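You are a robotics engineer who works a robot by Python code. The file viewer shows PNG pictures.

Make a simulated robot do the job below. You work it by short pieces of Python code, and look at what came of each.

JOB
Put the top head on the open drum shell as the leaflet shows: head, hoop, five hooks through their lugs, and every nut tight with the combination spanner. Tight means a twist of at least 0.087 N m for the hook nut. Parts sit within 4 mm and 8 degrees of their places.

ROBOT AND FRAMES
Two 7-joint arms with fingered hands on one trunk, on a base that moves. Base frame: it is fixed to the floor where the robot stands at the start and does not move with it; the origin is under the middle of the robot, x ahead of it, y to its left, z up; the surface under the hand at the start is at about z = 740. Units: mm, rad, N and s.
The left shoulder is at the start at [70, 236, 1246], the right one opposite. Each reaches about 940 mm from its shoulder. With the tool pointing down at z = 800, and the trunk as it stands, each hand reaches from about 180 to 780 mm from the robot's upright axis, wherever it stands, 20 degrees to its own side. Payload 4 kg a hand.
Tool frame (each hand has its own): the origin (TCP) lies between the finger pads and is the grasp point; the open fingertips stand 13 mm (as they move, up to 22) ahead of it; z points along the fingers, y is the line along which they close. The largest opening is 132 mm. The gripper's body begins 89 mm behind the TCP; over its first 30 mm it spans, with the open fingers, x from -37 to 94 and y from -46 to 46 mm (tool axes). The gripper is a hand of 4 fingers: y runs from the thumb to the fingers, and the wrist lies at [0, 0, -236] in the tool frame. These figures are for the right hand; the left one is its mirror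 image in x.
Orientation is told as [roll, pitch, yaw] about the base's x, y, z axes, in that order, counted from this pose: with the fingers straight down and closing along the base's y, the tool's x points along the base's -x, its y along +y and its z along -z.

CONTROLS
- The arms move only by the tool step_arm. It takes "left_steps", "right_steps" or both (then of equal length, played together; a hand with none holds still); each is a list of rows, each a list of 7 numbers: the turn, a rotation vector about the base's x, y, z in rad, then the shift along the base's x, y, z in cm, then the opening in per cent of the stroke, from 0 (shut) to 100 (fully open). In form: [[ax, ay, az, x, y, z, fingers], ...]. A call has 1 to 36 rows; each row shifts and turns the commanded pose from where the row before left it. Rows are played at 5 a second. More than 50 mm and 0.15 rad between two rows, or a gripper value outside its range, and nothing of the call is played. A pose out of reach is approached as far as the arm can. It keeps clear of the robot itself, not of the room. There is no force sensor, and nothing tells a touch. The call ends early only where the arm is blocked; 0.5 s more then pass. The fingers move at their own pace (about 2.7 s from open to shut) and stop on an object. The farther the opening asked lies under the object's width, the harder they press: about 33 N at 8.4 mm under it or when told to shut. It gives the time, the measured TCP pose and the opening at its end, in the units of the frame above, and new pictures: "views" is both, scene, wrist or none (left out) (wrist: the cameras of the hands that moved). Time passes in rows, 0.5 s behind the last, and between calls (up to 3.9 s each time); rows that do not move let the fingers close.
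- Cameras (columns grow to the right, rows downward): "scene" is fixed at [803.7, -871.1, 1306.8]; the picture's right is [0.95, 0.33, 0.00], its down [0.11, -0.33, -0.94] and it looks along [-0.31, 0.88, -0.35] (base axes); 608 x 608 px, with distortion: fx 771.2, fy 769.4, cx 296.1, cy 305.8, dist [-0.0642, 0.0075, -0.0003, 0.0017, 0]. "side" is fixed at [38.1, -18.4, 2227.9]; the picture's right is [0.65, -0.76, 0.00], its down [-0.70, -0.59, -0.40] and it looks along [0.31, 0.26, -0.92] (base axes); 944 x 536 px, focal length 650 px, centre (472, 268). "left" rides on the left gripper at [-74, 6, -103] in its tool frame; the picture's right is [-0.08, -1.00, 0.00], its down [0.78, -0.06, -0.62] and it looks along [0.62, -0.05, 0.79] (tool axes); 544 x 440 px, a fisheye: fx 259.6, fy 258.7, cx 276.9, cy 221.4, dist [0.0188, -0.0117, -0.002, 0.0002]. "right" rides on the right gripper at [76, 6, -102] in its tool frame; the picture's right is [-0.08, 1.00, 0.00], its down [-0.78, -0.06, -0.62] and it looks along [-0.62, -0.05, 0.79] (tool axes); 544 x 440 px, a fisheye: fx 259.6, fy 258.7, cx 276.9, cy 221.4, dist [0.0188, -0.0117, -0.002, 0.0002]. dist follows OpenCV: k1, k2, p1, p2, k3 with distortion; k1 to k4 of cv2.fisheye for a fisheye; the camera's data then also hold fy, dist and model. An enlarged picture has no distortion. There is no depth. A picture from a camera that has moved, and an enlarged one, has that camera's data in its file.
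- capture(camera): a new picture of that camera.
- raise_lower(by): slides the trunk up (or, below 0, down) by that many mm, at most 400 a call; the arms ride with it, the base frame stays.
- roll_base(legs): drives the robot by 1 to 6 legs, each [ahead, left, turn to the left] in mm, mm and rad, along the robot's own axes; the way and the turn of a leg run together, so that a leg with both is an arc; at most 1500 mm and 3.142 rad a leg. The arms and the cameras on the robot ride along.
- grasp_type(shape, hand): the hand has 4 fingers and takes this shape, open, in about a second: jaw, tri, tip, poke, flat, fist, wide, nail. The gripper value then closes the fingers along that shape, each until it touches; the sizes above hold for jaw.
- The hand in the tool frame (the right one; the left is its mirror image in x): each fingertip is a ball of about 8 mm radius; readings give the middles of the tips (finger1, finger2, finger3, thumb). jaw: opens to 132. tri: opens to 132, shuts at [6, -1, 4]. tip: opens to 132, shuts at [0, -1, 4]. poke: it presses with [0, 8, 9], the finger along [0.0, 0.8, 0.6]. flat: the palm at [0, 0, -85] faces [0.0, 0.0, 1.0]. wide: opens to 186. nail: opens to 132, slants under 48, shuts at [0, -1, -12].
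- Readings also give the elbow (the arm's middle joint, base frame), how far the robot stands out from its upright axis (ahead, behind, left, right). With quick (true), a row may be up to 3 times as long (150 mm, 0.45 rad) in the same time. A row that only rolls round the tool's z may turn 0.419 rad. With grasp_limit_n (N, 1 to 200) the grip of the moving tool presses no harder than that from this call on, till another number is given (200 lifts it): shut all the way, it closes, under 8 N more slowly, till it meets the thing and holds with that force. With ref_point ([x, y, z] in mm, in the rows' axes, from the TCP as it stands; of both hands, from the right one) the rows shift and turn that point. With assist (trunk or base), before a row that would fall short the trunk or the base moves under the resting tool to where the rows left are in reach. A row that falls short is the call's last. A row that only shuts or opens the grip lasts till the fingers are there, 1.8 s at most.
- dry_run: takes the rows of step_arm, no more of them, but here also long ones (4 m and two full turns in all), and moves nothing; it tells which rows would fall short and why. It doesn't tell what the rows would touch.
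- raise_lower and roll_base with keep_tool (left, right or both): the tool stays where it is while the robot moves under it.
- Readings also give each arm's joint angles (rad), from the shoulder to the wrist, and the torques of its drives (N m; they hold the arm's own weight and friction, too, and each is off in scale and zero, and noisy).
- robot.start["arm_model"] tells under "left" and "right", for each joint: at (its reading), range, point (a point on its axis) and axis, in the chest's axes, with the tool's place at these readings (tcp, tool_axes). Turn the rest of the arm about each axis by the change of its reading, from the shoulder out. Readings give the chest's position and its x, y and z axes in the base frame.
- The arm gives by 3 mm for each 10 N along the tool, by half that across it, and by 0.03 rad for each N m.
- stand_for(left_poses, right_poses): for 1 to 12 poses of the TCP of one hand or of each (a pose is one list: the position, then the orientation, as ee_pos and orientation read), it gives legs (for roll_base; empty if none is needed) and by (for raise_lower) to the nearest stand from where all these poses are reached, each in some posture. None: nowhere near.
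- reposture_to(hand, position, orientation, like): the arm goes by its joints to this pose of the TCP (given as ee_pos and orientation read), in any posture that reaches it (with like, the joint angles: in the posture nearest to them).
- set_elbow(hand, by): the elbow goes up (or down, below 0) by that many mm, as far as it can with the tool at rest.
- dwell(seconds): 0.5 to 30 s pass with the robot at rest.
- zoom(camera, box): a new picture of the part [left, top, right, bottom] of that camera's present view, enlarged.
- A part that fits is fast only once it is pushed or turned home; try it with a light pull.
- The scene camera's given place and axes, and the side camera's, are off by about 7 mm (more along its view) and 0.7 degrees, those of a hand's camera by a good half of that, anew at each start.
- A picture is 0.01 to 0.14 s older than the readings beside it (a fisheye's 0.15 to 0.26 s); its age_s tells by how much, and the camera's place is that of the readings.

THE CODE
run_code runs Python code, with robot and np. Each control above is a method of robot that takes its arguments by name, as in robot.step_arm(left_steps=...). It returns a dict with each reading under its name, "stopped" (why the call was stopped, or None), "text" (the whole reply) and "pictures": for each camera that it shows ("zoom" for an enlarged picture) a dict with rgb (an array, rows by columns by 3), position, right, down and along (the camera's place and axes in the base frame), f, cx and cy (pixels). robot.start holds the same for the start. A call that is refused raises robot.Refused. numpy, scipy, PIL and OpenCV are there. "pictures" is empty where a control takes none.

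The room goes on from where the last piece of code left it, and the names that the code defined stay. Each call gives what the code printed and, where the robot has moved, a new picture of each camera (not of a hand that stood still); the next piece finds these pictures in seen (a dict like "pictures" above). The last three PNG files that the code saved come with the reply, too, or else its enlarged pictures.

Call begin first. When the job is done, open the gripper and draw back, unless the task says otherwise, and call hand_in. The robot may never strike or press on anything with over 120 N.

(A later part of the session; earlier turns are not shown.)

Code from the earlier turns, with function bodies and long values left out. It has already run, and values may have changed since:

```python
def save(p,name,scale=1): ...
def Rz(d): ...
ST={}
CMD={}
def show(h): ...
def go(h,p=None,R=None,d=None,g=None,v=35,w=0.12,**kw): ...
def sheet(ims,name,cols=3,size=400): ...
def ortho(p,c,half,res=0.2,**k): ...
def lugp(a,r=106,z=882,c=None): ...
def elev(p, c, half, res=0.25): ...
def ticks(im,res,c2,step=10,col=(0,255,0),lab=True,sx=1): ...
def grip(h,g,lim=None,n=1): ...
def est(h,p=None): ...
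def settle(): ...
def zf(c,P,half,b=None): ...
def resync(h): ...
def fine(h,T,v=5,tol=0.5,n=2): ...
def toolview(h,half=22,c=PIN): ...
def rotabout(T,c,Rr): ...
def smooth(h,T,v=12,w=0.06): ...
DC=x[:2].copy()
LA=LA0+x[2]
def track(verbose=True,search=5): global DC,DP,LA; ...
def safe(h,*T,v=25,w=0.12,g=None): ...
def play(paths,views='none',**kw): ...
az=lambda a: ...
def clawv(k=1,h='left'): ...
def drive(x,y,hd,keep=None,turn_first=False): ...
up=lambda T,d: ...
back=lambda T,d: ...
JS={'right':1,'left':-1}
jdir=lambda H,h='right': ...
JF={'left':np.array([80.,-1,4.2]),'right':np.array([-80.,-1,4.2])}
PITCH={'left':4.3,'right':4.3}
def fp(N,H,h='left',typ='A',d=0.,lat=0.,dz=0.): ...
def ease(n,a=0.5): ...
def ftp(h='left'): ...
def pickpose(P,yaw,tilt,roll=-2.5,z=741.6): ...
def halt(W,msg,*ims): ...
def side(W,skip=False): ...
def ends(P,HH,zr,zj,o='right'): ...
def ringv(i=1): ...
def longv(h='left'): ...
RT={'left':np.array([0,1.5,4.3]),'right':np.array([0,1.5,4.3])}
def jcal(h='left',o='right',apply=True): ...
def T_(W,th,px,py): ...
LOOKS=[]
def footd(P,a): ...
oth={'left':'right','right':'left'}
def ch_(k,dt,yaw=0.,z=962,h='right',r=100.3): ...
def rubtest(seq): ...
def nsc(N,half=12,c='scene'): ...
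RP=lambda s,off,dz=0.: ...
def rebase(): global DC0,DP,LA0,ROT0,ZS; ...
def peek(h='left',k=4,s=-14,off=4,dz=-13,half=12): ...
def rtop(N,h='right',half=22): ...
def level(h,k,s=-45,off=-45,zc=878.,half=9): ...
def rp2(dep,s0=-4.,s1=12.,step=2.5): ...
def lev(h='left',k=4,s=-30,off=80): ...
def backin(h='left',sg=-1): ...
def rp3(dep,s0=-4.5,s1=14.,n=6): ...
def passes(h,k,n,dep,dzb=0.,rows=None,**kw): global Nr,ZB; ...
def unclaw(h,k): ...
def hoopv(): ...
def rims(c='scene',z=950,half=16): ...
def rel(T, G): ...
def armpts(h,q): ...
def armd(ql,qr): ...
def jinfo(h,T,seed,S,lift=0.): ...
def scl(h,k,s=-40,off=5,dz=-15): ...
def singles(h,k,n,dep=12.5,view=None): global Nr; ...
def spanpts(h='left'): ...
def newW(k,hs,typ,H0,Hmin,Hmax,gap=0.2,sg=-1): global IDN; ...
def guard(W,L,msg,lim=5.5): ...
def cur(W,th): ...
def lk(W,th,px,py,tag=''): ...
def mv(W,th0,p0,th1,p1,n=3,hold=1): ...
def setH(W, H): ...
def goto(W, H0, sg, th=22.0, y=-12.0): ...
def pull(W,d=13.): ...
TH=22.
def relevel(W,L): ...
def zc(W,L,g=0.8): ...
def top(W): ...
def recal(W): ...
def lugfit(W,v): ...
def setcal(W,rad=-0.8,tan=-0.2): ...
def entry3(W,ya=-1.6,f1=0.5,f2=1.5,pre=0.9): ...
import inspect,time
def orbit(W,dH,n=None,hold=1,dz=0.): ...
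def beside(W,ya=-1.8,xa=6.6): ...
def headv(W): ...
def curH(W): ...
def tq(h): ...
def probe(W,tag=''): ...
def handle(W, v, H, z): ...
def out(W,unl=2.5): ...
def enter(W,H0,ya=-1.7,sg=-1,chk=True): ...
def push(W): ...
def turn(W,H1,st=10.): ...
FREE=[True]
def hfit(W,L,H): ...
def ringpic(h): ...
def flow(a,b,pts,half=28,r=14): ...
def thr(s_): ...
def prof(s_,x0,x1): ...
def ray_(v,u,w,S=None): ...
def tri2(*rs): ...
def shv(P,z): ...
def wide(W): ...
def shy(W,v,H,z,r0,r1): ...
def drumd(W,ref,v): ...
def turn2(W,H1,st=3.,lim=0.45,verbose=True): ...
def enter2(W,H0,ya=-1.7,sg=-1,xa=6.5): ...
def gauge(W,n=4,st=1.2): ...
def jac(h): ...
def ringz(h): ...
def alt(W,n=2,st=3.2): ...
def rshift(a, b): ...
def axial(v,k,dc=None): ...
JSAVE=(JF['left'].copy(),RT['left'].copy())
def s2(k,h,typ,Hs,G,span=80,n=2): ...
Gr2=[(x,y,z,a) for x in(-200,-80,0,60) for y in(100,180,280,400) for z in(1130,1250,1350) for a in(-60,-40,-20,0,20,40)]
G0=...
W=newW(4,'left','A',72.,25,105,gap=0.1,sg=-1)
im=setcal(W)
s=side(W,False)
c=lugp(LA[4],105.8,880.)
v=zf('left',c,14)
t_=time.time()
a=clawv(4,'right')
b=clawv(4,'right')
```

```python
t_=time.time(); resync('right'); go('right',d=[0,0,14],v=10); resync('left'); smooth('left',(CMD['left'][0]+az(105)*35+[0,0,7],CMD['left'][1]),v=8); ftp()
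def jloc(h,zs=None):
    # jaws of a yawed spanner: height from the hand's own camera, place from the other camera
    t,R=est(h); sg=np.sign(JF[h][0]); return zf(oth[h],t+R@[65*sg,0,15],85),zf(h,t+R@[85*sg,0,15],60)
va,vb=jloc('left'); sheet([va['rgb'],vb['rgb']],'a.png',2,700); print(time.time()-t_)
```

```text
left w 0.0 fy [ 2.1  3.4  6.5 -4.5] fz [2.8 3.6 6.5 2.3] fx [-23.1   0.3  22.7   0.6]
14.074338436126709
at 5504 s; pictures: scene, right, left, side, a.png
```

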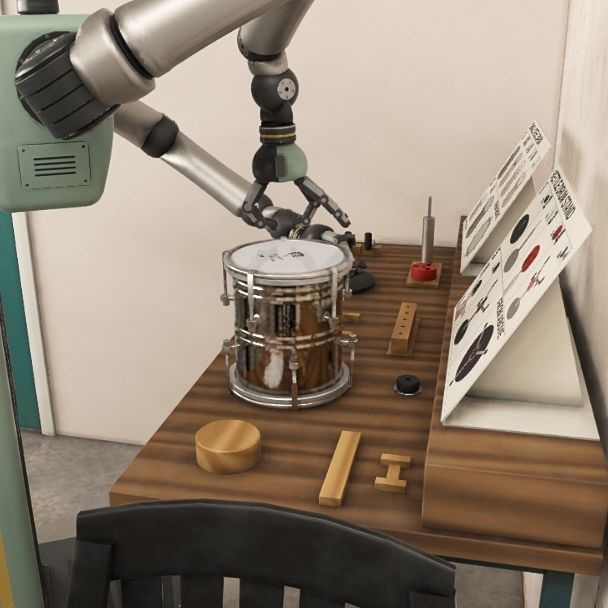

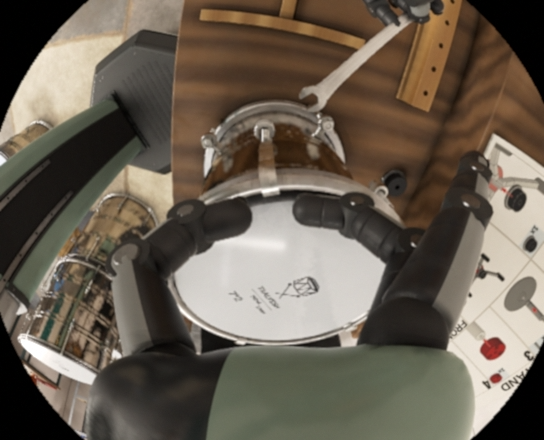

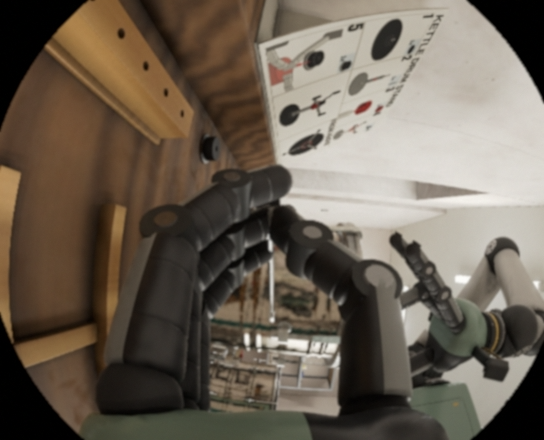

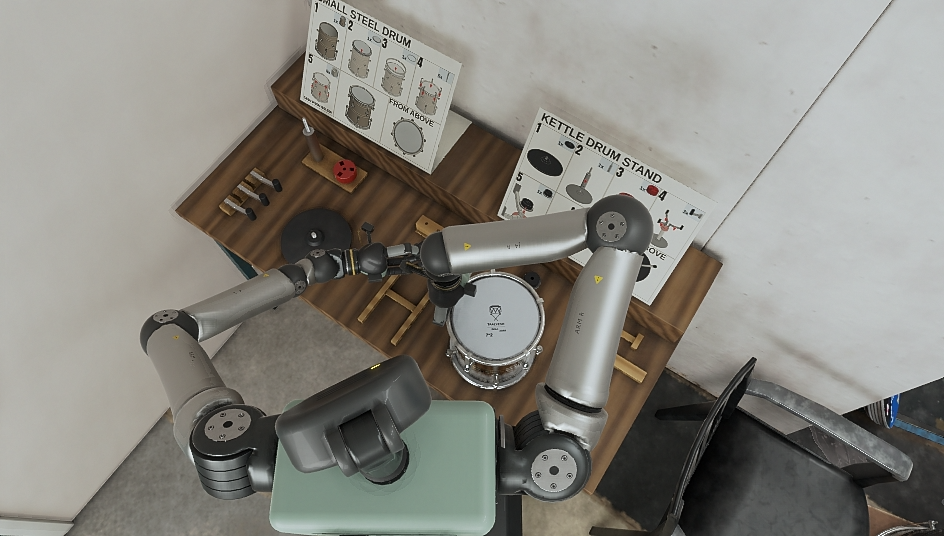

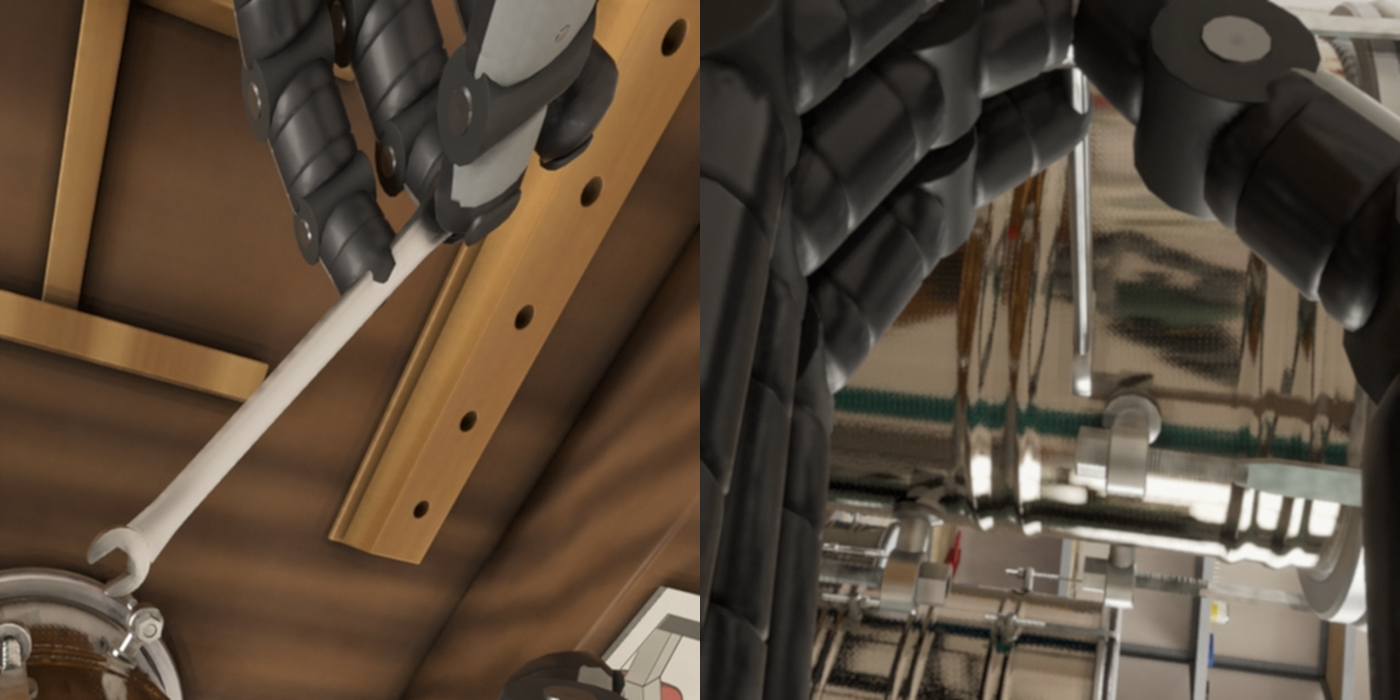

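```python
t_=time.time(); Jw,e=tri2(ray_(va,118,558,700),ray_(vb,383,372,700)); t,R=est('left'); Rg=t+R@[0,-0.5,7.5]; d=Rg-Jw; HH=float(np.degrees(np.arctan2(d[1],d[0]))); P=Jw+d/np.linalg.norm(d)*56; print(Jw,e,Rg,HH,np.linalg.norm(d),P)
def shviews(P,HH,h,o):
    v=zf(o,P,80); a=ticks(ortho(v,P+[0,0,1.],(80,20),0.14,ex=az(HH),ey=-az(HH+90)),0.14,0,5,lab=False)
    vl=zf(h,P-az(HH)*15,55); b=ticks(ortho(vl,P,(80,12),0.14,ex=az(HH),ey=(0,0,-1)),0.14,P[2],2); return np.vstack([a,b])
safe('right',up(CMD['right'],30),pickpose(P,HH+180,0,z=1005),pickpose(P,HH+180,0,z=P[2]+30),v=35,w=0.14); resync('right')
save(shviews(P,HH,'left','right'),'e.png'); print(time.time()-t_)
```

```text
[392.292 359.781 874.576] [2.9, 2.9] [454.51  465.015 876.559] 59.40697605467562 122.26747535808155 [420.788 407.98  875.484]
10.504395008087158
at 5509 s; pictures: scene, right, side, e.png
```

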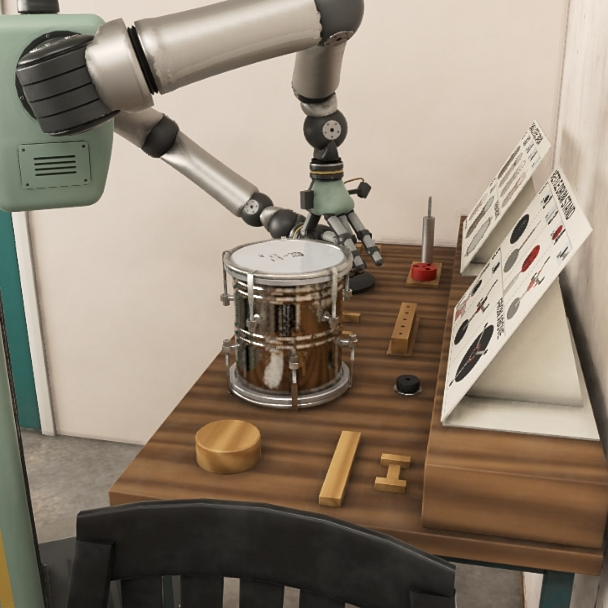

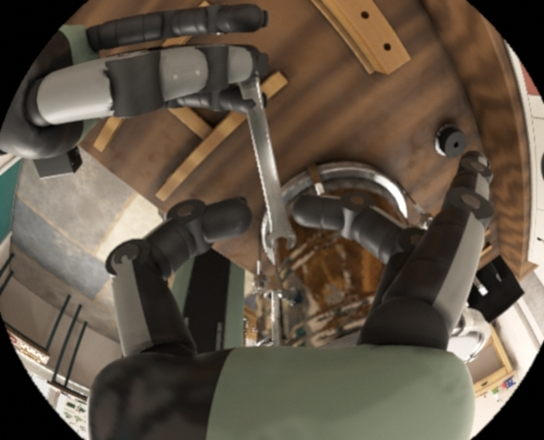

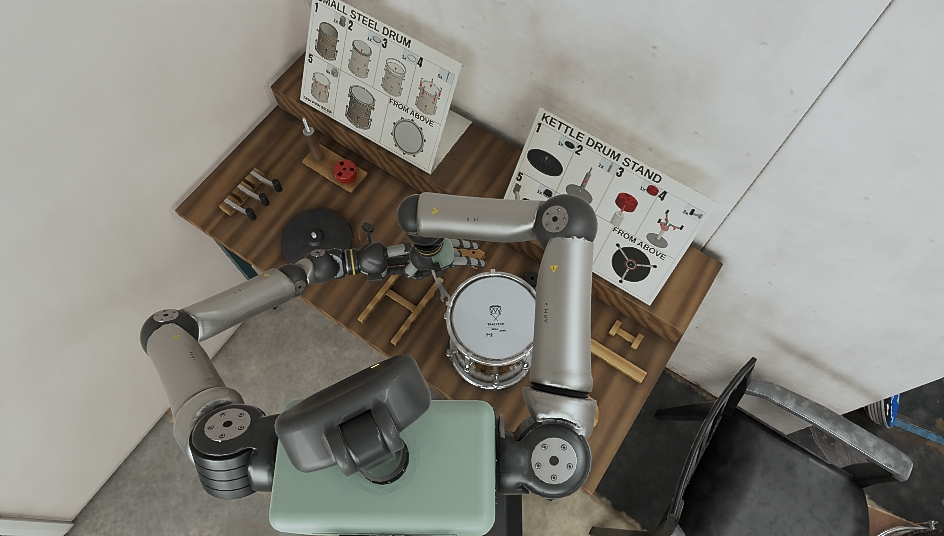

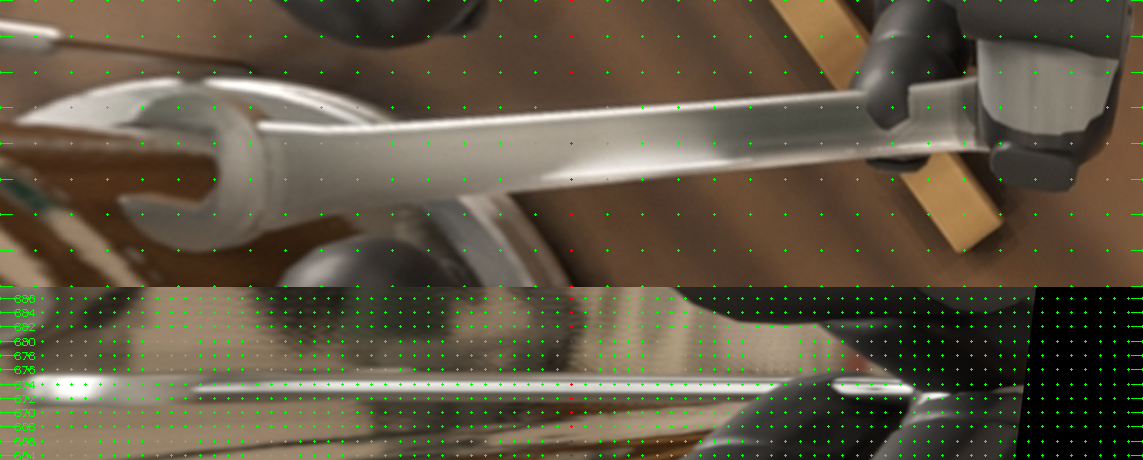

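```python
t_=time.time(); P=P+az(HH)*1.5-az(HH+90)*0.7; P[2]=873.4; HH=64.6; TRh=pickpose(P,HH+180,0,z=P[2]-2.2)
smooth('right',up(TRh,12),v=12); print(fine('right',TRh,v=3,n=2)); a=toolview('right',22,(0,0,0))
grip('right',0,5,n=2); settle(); print(ST['right_grip_width']); b=shv(P,874); go('right',d=[0,0,2.2],v=2); c=shv(P,874); print(ST['right_grip_width'])
sheet([a,toolview('right',22,(0,0,0)),b,c],'a.png',2,600); print(time.time()-t_)
```

```text
[ 0.305 -0.742 -1.475]
4.5
4.5
22.486286163330078
at 5518 s; pictures: scene, right, side, a.png
```

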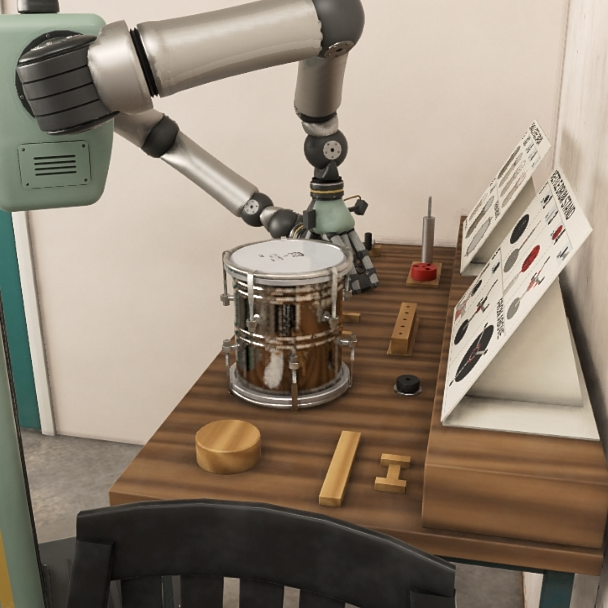

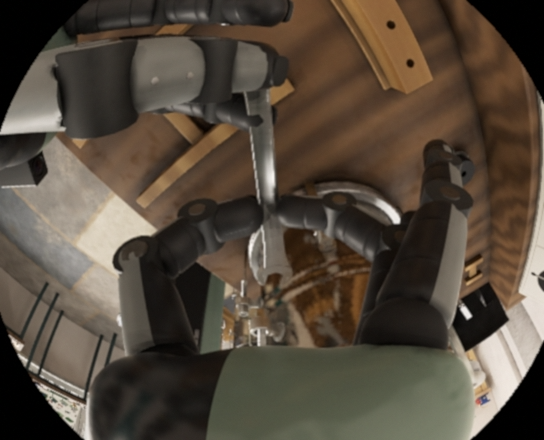

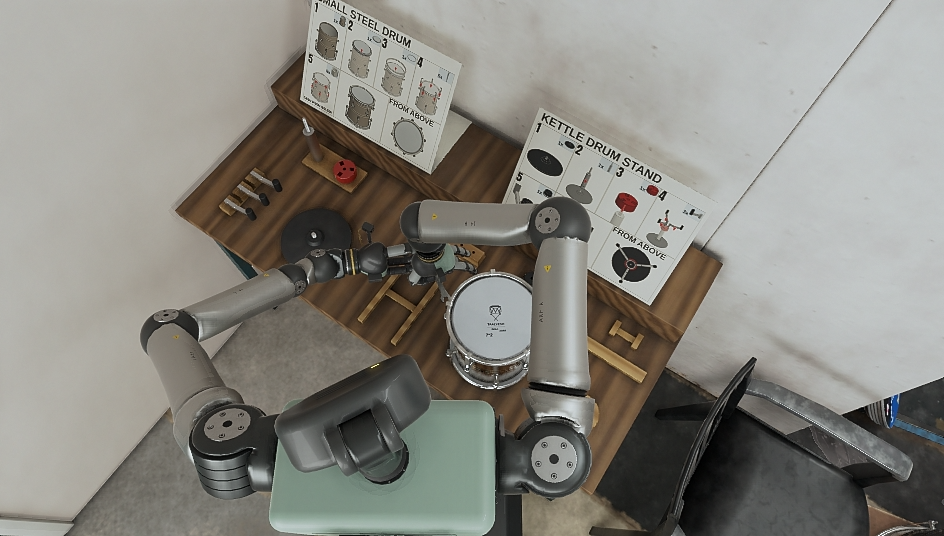

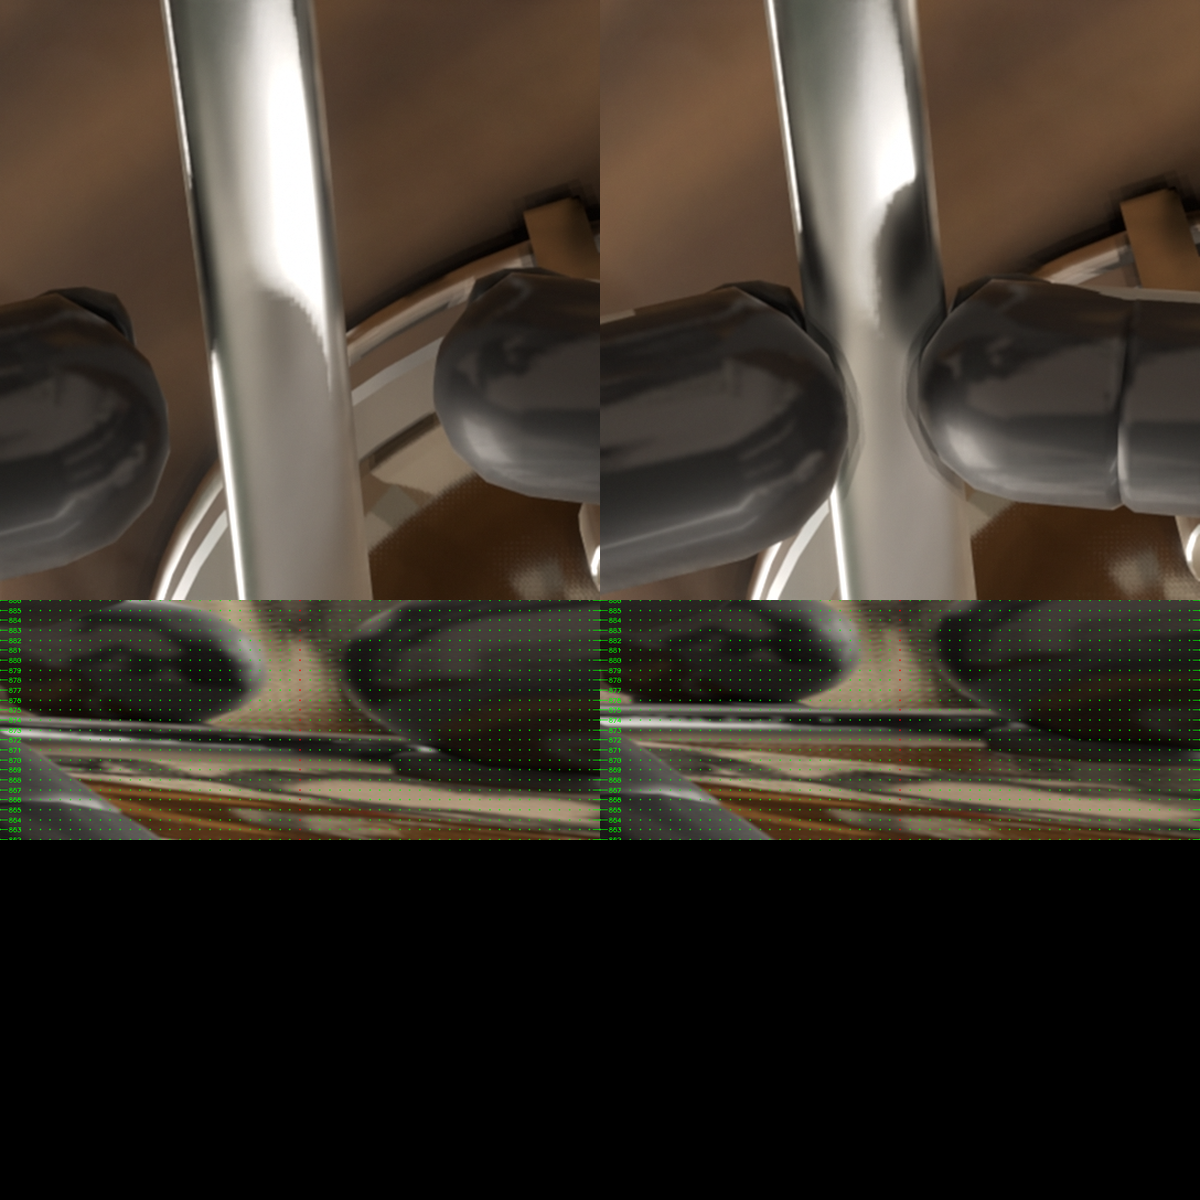

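```python
t_=time.time(); grip('left',7,8,n=1); grip('left',16,8,n=1); resync('left'); smooth('left',back(CMD['left'],28),v=10); print(ST['right_grip_width'])
JF['left']=np.array([124.,-0.8,4.3]); RT['left']=np.array([0,0.9,4.3]); PITCH['left']=6.
vl=zf('left',P+az(HH)*60,30); rz=ticks(ortho(vl,P+az(HH)*65,(25,10),0.07,ex=az(HH+180),ey=(0,0,-1)),0.07,P[2],1)
RG,Jm,HH,ims=ends(P-az(HH)*2.5,HH,873.3,873.3)
TLh=fp(RG-az(HH)*124,HH); smooth('left',back(TLh,28),v=15); smooth('left',TLh,v=9); print(fine('left',TLh,v=3,tol=0.5,n=1))
grip('left',9,5,n=1); settle(); sheet(ringv()+[rz,ims[0]],'a.png',2,600); print(time.time()-t_)
```

```text
3.4
ring [449.45  468.003 873.3  ] 3.2 jaw [395.959 360.232 873.3  ] {'lat': -3.52, 'dep': 2.48, 'ang': -1.0, 's': 1.79} len 120.3 H 63.6
[ 0.074 -0.961 -0.664]
tip-RG -0.2 0.1 -14.4
tip-RG -0.7 -2.3 15.6
36.84761428833008
at 5530 s; pictures: scene, left, side, a.png
```

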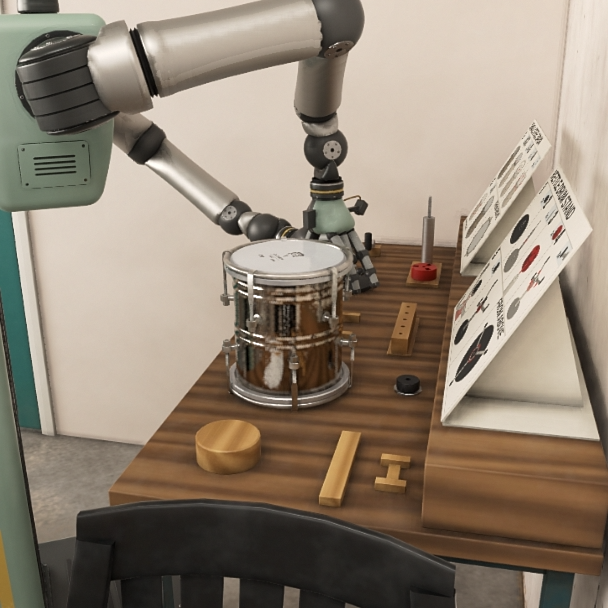

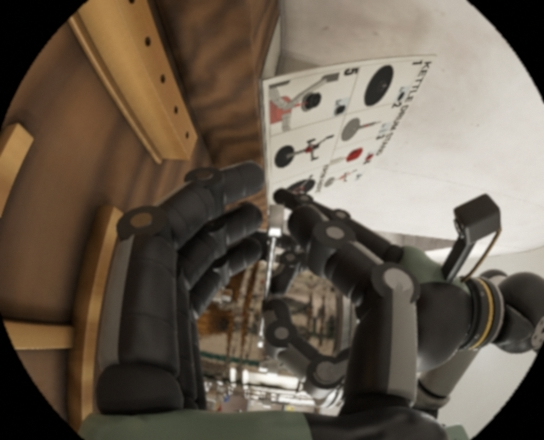

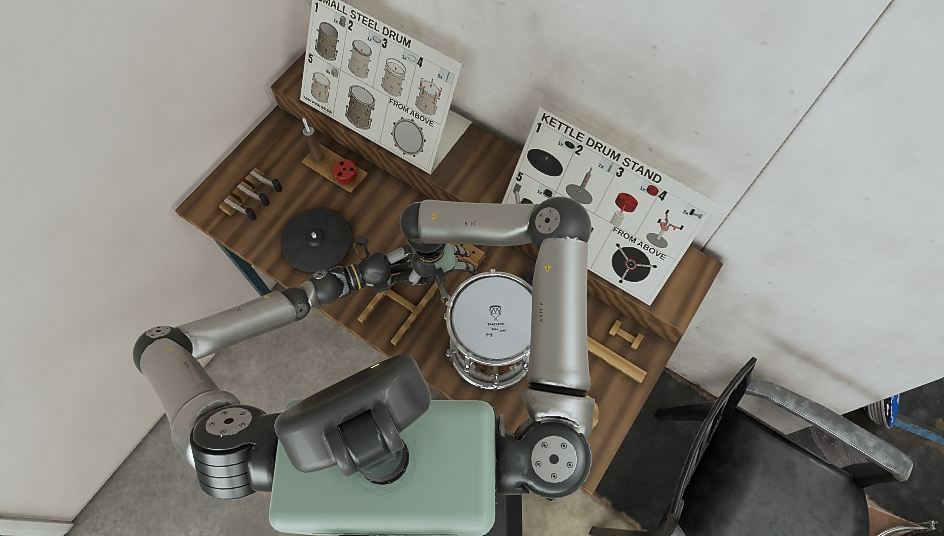

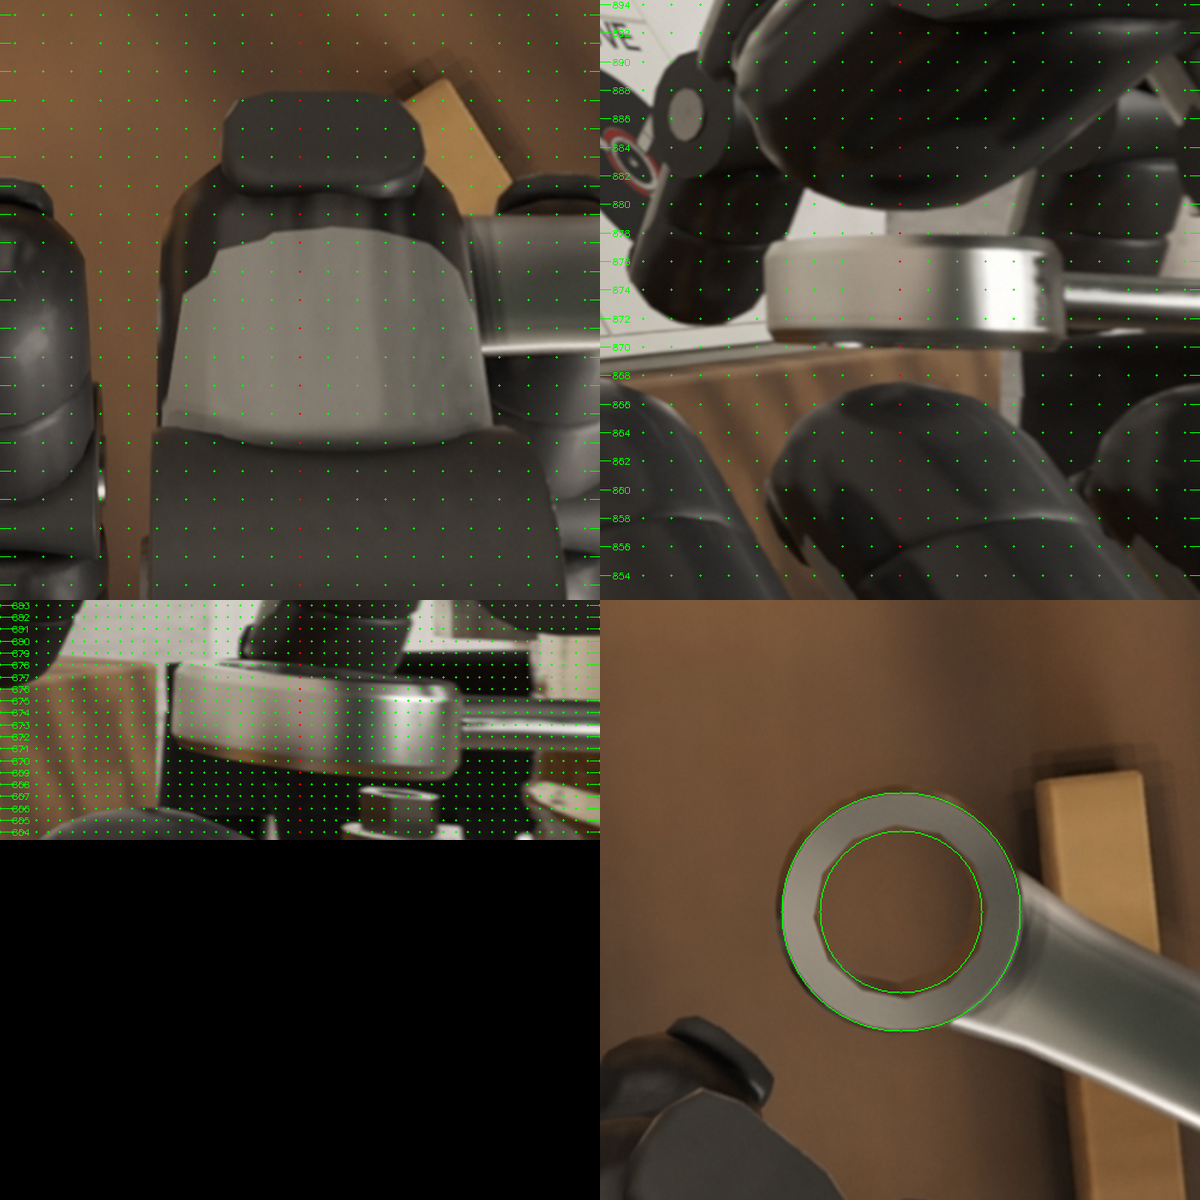

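```python
t_=time.time(); go('left',d=-az(HH)*1.2-az(HH+90)*1.6+[0,0,0.3],v=1.5)
grip('left',0,5,n=2); settle(); settle(); ftp(); ft=np.array(ST['left_fingertips']); assert 14<ft[1,1]-ft[3,1]<21
grip('right',6.5,5,n=1); settle(); l1=longv(); ft=np.array(ST['left_fingertips']); ftp(); assert 14<ft[1,1]-ft[3,1]<21
grip('right',14,5,n=1); resync('right'); smooth('right',up(CMD['right'],38),v=10); l2=longv()
JF['left']=np.array([123.3,-8.,3.]); RT['left']=np.array([0,1.2,4.3]); FREE[0]=2
t,R=est('left'); Jm=t+R@JF['left']; smooth('left',fp(Jm+[0,0,-6],HH),v=6); ims=jcal(); print(JF); ftp()
sheet(ims[:2]+[headv(W),ringz('left')],'a.png',4,480); save(np.vstack([l1,l2]),'b.png'); print(time.time()-t_)
```

```text
left w 0.1 fy [ 6.   8.1  9.8 -9.7] fz [3.7 5.7 5.4 3.3] fx [-23.4   0.1  23.4  -0.3]
left w 0.2 fy [ 6.   8.1  8.2 -9.7] fz [3.7 5.7 5.5 3.3] fx [-23.4   0.1  22.7  -0.3]
J [124.596  -1.35    0.19 ] {'s': 8.63, 'mg': 4.51, 'sc': [3.0, 4.2, 2.1], 'y55': -0.17, 'sl': 0.0, 'sl2': 0.0, 'th': 3.7, 'yj': -0.95, 'P': [391.74, 357.17, 870.17]} {'lat': -2.32, 'dep': -2.0, 'ang': -3.5, 's': 1.93} cam above jaws 17.4
{'left': array([123.3 ,  -1.35,   0.19]), 'right': array([-123.3,   -9. ,    3. ])}
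left w 0.1 fy [ 6.   8.1  8.2 -9.9] fz [3.7 5.7 5.5 3.4] fx [-23.4   0.1  22.7  -0.3]
elev 3.7
40.51149582862854
at 5540 s; pictures: scene, right, left, side, a.png, b.png
```

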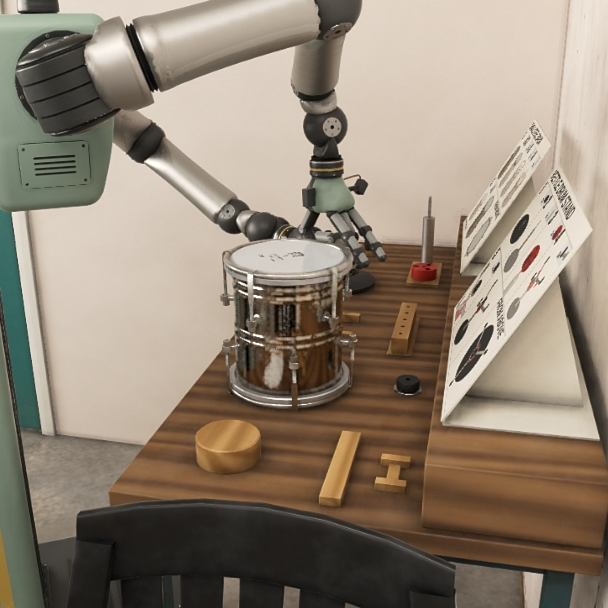

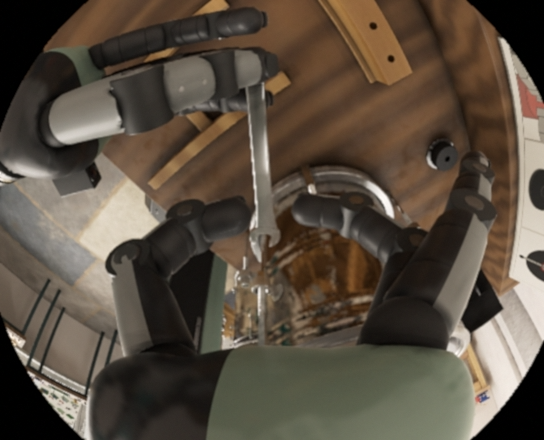

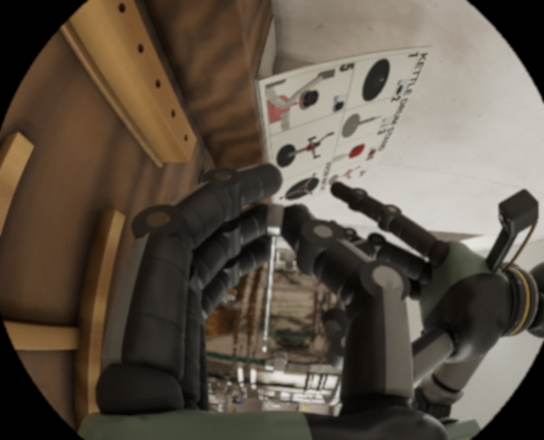

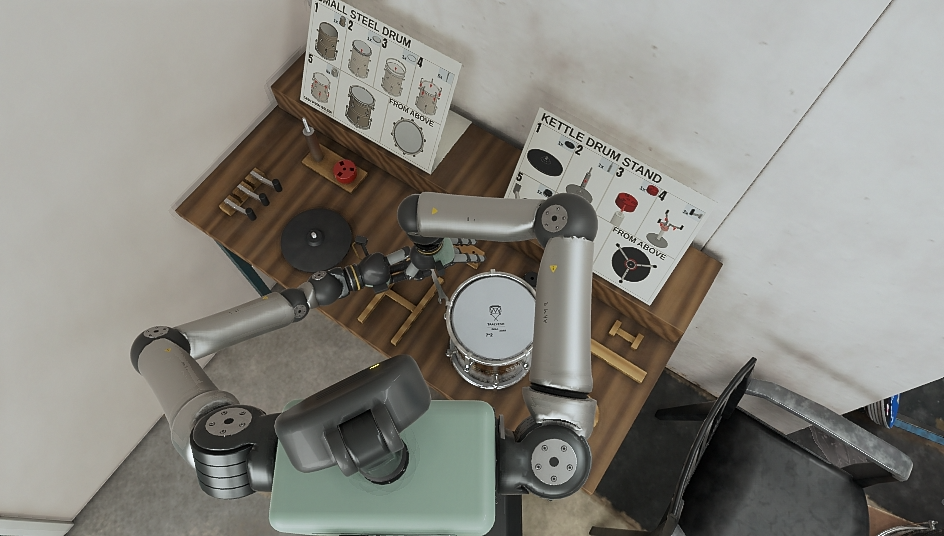

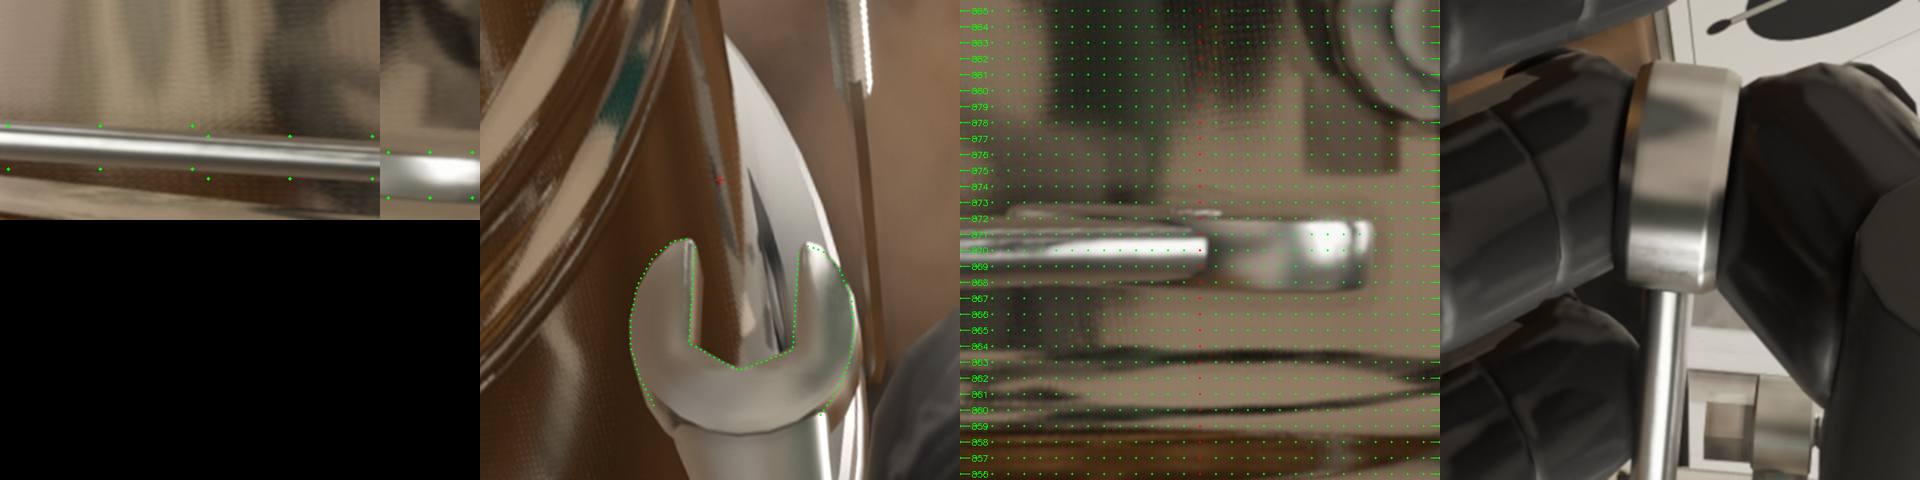

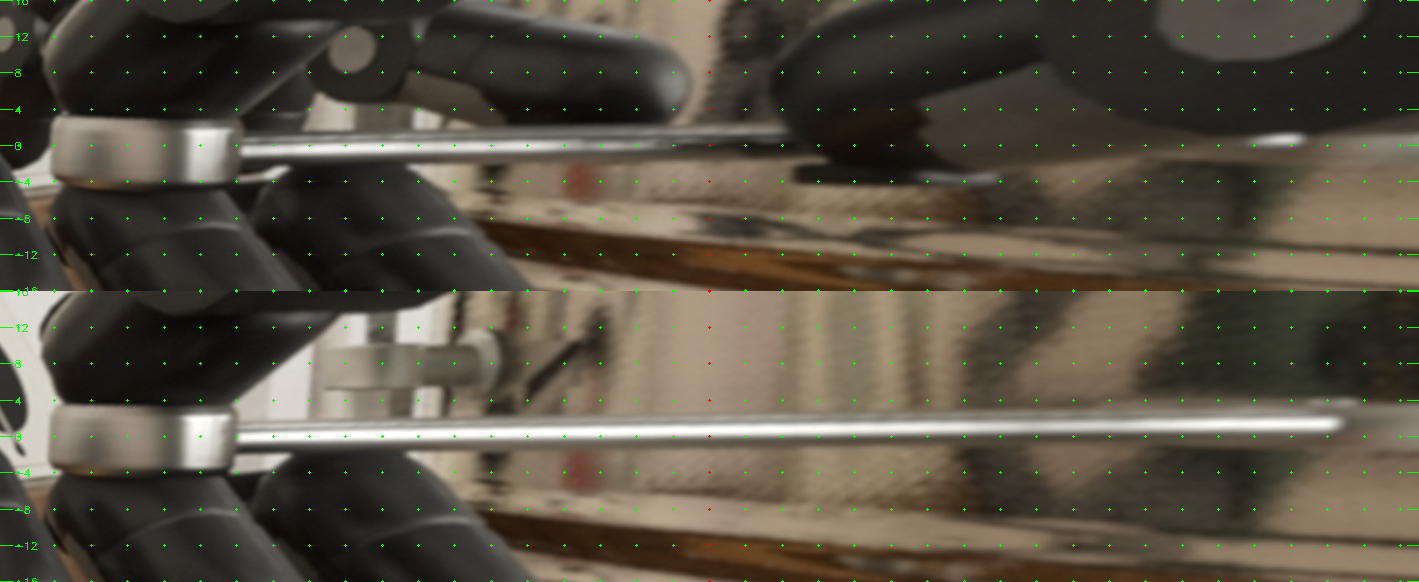

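```python
def sep(h): ft=np.array(ST[h+'_fingertips']); return ft[1,1]-ft[3,1]
def enter3(W,H0,ya=-1.7,sg=-1,xa=6.5,tol=7.):
    hs=W['hs']; FREE[0]=2; goto(W,H0,sg); PH=[]
    def note(L):
        nf=L['s']['nf']; d=(nf['caz']+14.6*JS[hs]-H0+30)%60-30
        if abs(d)<tol and nf['s']>2: PH.append((d,nf['s']+nf['mg']))
    L=lk(W,TH,7,-12,'off'); k=L['s']['k']; dy=k['yj']-0.6-JF[hs][1]; FREE[0]=True; note(L)
    if abs(dy)>0.9 and (k['s']<5.5 or k['mg']<0.6): halt(W,'height fit unsure',k['im'],L['s']['im'])
    zc(W,L,0.9); p=cur(W,TH); R=CMD[hs][1]; ey=jdir(W['H0'],hs); ex=sg*(Rz(-90)@ey); E=L['e'][0]*ex+L['e'][1]*ey-W['cal']*0; ez=R[:,2]*[1,1,0]; ez/=np.linalg.norm(ez); dz=E@ez; o=L['tip']-p
    if abs(dy)>0.9: JF[hs][1]+=dy; W['c'][2]+=dy*np.sign(R[2,1])
    if abs(dz)>1.5: JF[hs][2]+=dz; o=o-dz*np.array([ez@ex,ez@ey])
    print('dy %.1f dz %.1f'%(dy,dz),JF[hs].round(1),'sep %.1f'%sep(hs))
    q=np.array([xa+0.6,-4.6])-o; play({hs:[T_(W,TH,q[0],y) for y in (q[1]-6,q[1]-3,q[1]-1,q[1])]}); yt=-4.6
    for i in range(6):
        L=lk(W,TH,xa,yt,'beside'); note(L); tx,ty=L['tip']; dz=zc(W,L,0.6); p=cur(W,TH)
        if tx>5.3 and abs(dz)<1.5 and ya-0.85<ty<ya+0.7: break
        if (tx>5.5 and abs(dz)<1.8) or ty>ya: yt=ya
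        mv(W,TH,p,TH,p+[0.7*(xa-tx),0.95*(yt-ty)],2,0)
    else: return 'beside'
    dH=float(np.clip(np.average([a for a,b in PH],weights=[b*b for a,b in PH]),-tol,tol)) if PH else 0.; th1=sg*dH; print('dH %.1f'%dH,len(PH))
    FREE[0]=False; p1=p+[-(tx-5.5+0.9),0.7*(ya-ty)]
    P=[T_(W,TH,*(p+(p1-p)*s)) for s in (0.5,1,1)]+[T_(W,TH+(th1-TH)*s,*(p1+np.array([-0.2,0.3])*s)) for s in ease(6,0.4)]; play({hs:P}); W['H0']+=dH
    L=lk(W,0,5.5,ya,'sq'); return push3(W)
def push3(W):
    L=W['L']; tx,ty=L['tip']; bad=0
    for i in range(5):
        p=cur(W,0); zc(W,L,0.4); st=2.0 if ty<0 and not bad else 1.3 if bad else min(2.8,6.3-ty); mv(W,0,p,0,p+[0.6 if i==0 else 0.05,st],2,0); t0=ty; L=lk(W,0,5.3,max(ty+1.5,-1),'in'); tx,ty=L['tip']
        if ty-t0<0.35*st:
            bad+=1
            if bad>1: p=cur(W,0); mv(W,0,p,0,p+[0,-1.8],2,0); return 'shallow' if ty>0.5 else 'blocked'
        else:
            bad=0
            if ty>2.6: break
    if ty<5: p=cur(W,0); mv(W,0,p,0,p+[0.1,min(5.8-ty,2.5)],2,0)
    return 'ok'
def stroke(W,H0,H1,st=12.,lim=0.8):
    t_=time.time(); LOOKS.clear(); r=enter3(W,H0); r2=None
    if r in('ok','shallow'): Ha=curH(W); r2=turn2(W,H1,(H1-Ha)/np.ceil((H1-Ha)/st)+0.01,lim=lim); W['turned']=W.get('turned',0)+curH(W)-Ha-2
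    print('==',r,r2,'turned %.0f'%W.get('turned',0),'sep %.1f'%sep(W['hs']),'%.0f s'%(time.time()-t_)); return r,r2
RT['left'][1]=-0.5; PITCH['left']=6.5; t_=time.time()
safe('right',up(CMD['right'],95),ch_(4,0,-3,z=1005),ch_(4,0,-3,z=968),v=35,w=0.14); resync('right'); fine('right',ch_(4,-0.4,-3,z=962.3),v=4,n=1); grip('right',0,7,n=2); settle(); cv=clawv(4,'right')
W=newW(4,'left','A',59.,25,105,gap=0.3,sg=-1); W['zb']=0.; W['H1']=115.; W['low']=0.; W['ang0']=-1.
smooth('left',fp(W['N']+az(55)*30,50),v=20,w=0.1); im=setcal(W); print(time.time()-t_)
r=stroke(W,59.,104.); sheet([cv]+LOOKS[-1],'c.png',3,560)
```

```text
lug [ 0.4  -2.56  0.  ] 2.92 cal [ 0.91 -3.21  0.  ]
83.38846516609192
Traceback (most recent call last):
  File "code706", line 7, in enter3
    L=lk(W,TH,7,-12,'off'); k=L['s']['k']; dy=k['yj']-0.6-JF[hs][1]; FREE[0]=True; note(L)
  File "code626", line 4, in lk
    L=look(W,th,px,py); guard(W,L,tag); W['L']=L; print(tag,'cmd',cur(W,th).round(1),lp(L)); return L
                        ~~~~~^^^^^^^^^
  File "code625", line 3, in guard
    if f['s']<1.3 or s['sc']<2.5 or np.abs(L['e']).max()>lim or abs(f['ang']-W['ang0'])>5 or np.abs(L['ld']).max()>W.get('lugmax',1.0) or not 10.5<ft[1,1]-ft[3,1]<21: halt(W,'guard '+msg+' | '+lp(L)+' lug %s fy %s'%(L['ld'],ft[:,1]),f['im'],s['im'],s['k']['im'],s['nf']['im'])
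                                                                                                                                                                       ~~~~^^^^^^^^^^^^^^^^^^^^^^^^^^^^^^^^^^^^^^^^^^^^^^^^^^^^^^^^^^^^^^^^^^^^^^^^^^^^^^^^^^^^^^^^^^^^^^^^^^^^^^^^^
  File "code463", line 15, in halt
    sheet(list(ims),'c.png',2,600); raise RuntimeError(msg)
                                    ^^^^^^^^^^^^^^^^^^^^^^^
RuntimeError: guard off | tip -0.5 -10.1 e -4.3 3.9 u 0.3 0.4 z 870.2(3.4) a -4.0 s 0.9 ph 44(2.9,1.5) lug [-0.095 -0.355] fy [ 6.   4.4 11.9 -9.8]
at 5558 s; pictures: scene, right, left, side, c.png
```

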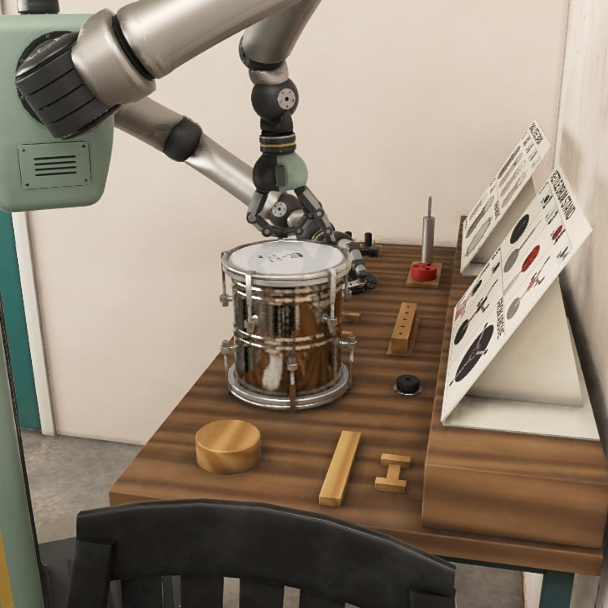

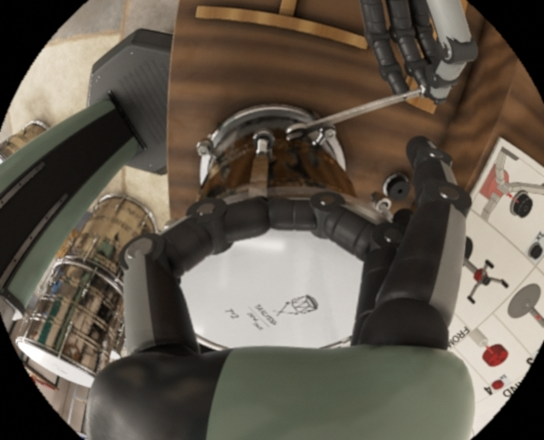

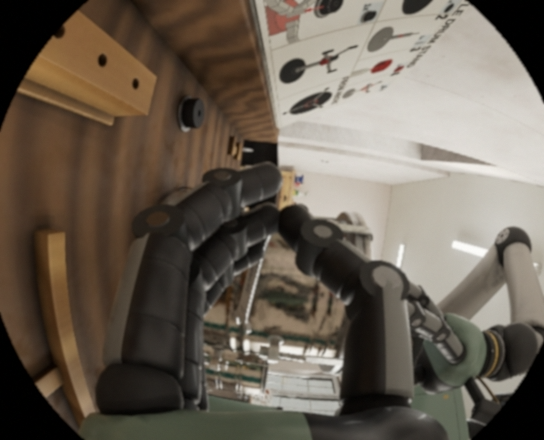

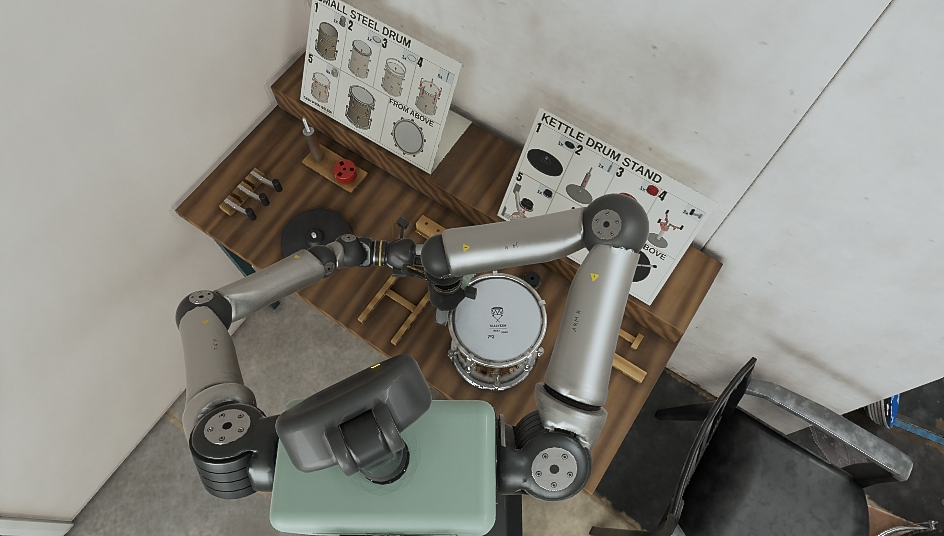

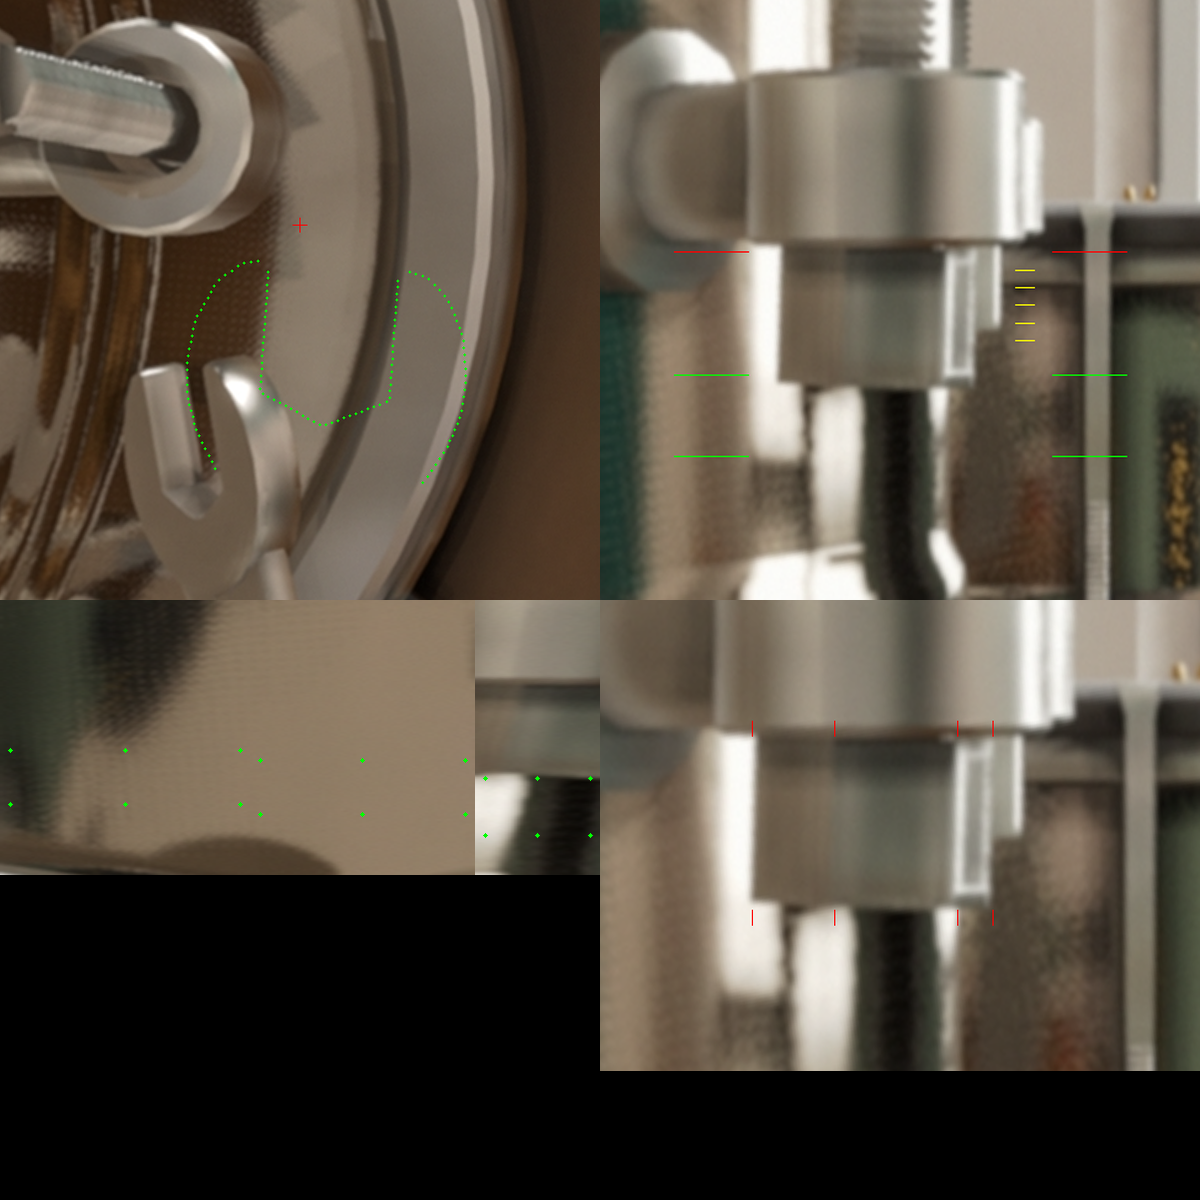

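```python
t_=time.time(); resync('right'); go('right',d=[0,0,16],v=10); grip('right',14,7); track(); ftp(); resync('left'); smooth('left',(CMD['left'][0]+az(110)*30+[0,0,8],CMD['left'][1]),v=8); ftp()
va,vb=jloc('left'); sheet([cv,clawv(4,'right'),va['rgb'],vb['rgb']],'a.png',2,700); print(time.time()-t_)
```

```text
drum [408.633 221.52   -1.807] change [-0.025 -4.535 -0.718] res 0.1 [0.75, 0.79, 0.94]
left w 0.1 fy [ 6.   4.4  7.8 -8.4] fz [3.7 4.5 5.5 2.8] fx [-23.4  -0.3  22.9   0.1]
left w 0.1 fy [ 6.   4.4  7.8 -8.4] fz [3.7 4.5 5.5 2.8] fx [-23.4  -0.3  22.9   0.1]
79.82916140556335
at 5569 s; pictures: scene, right, left, side, a.png
```

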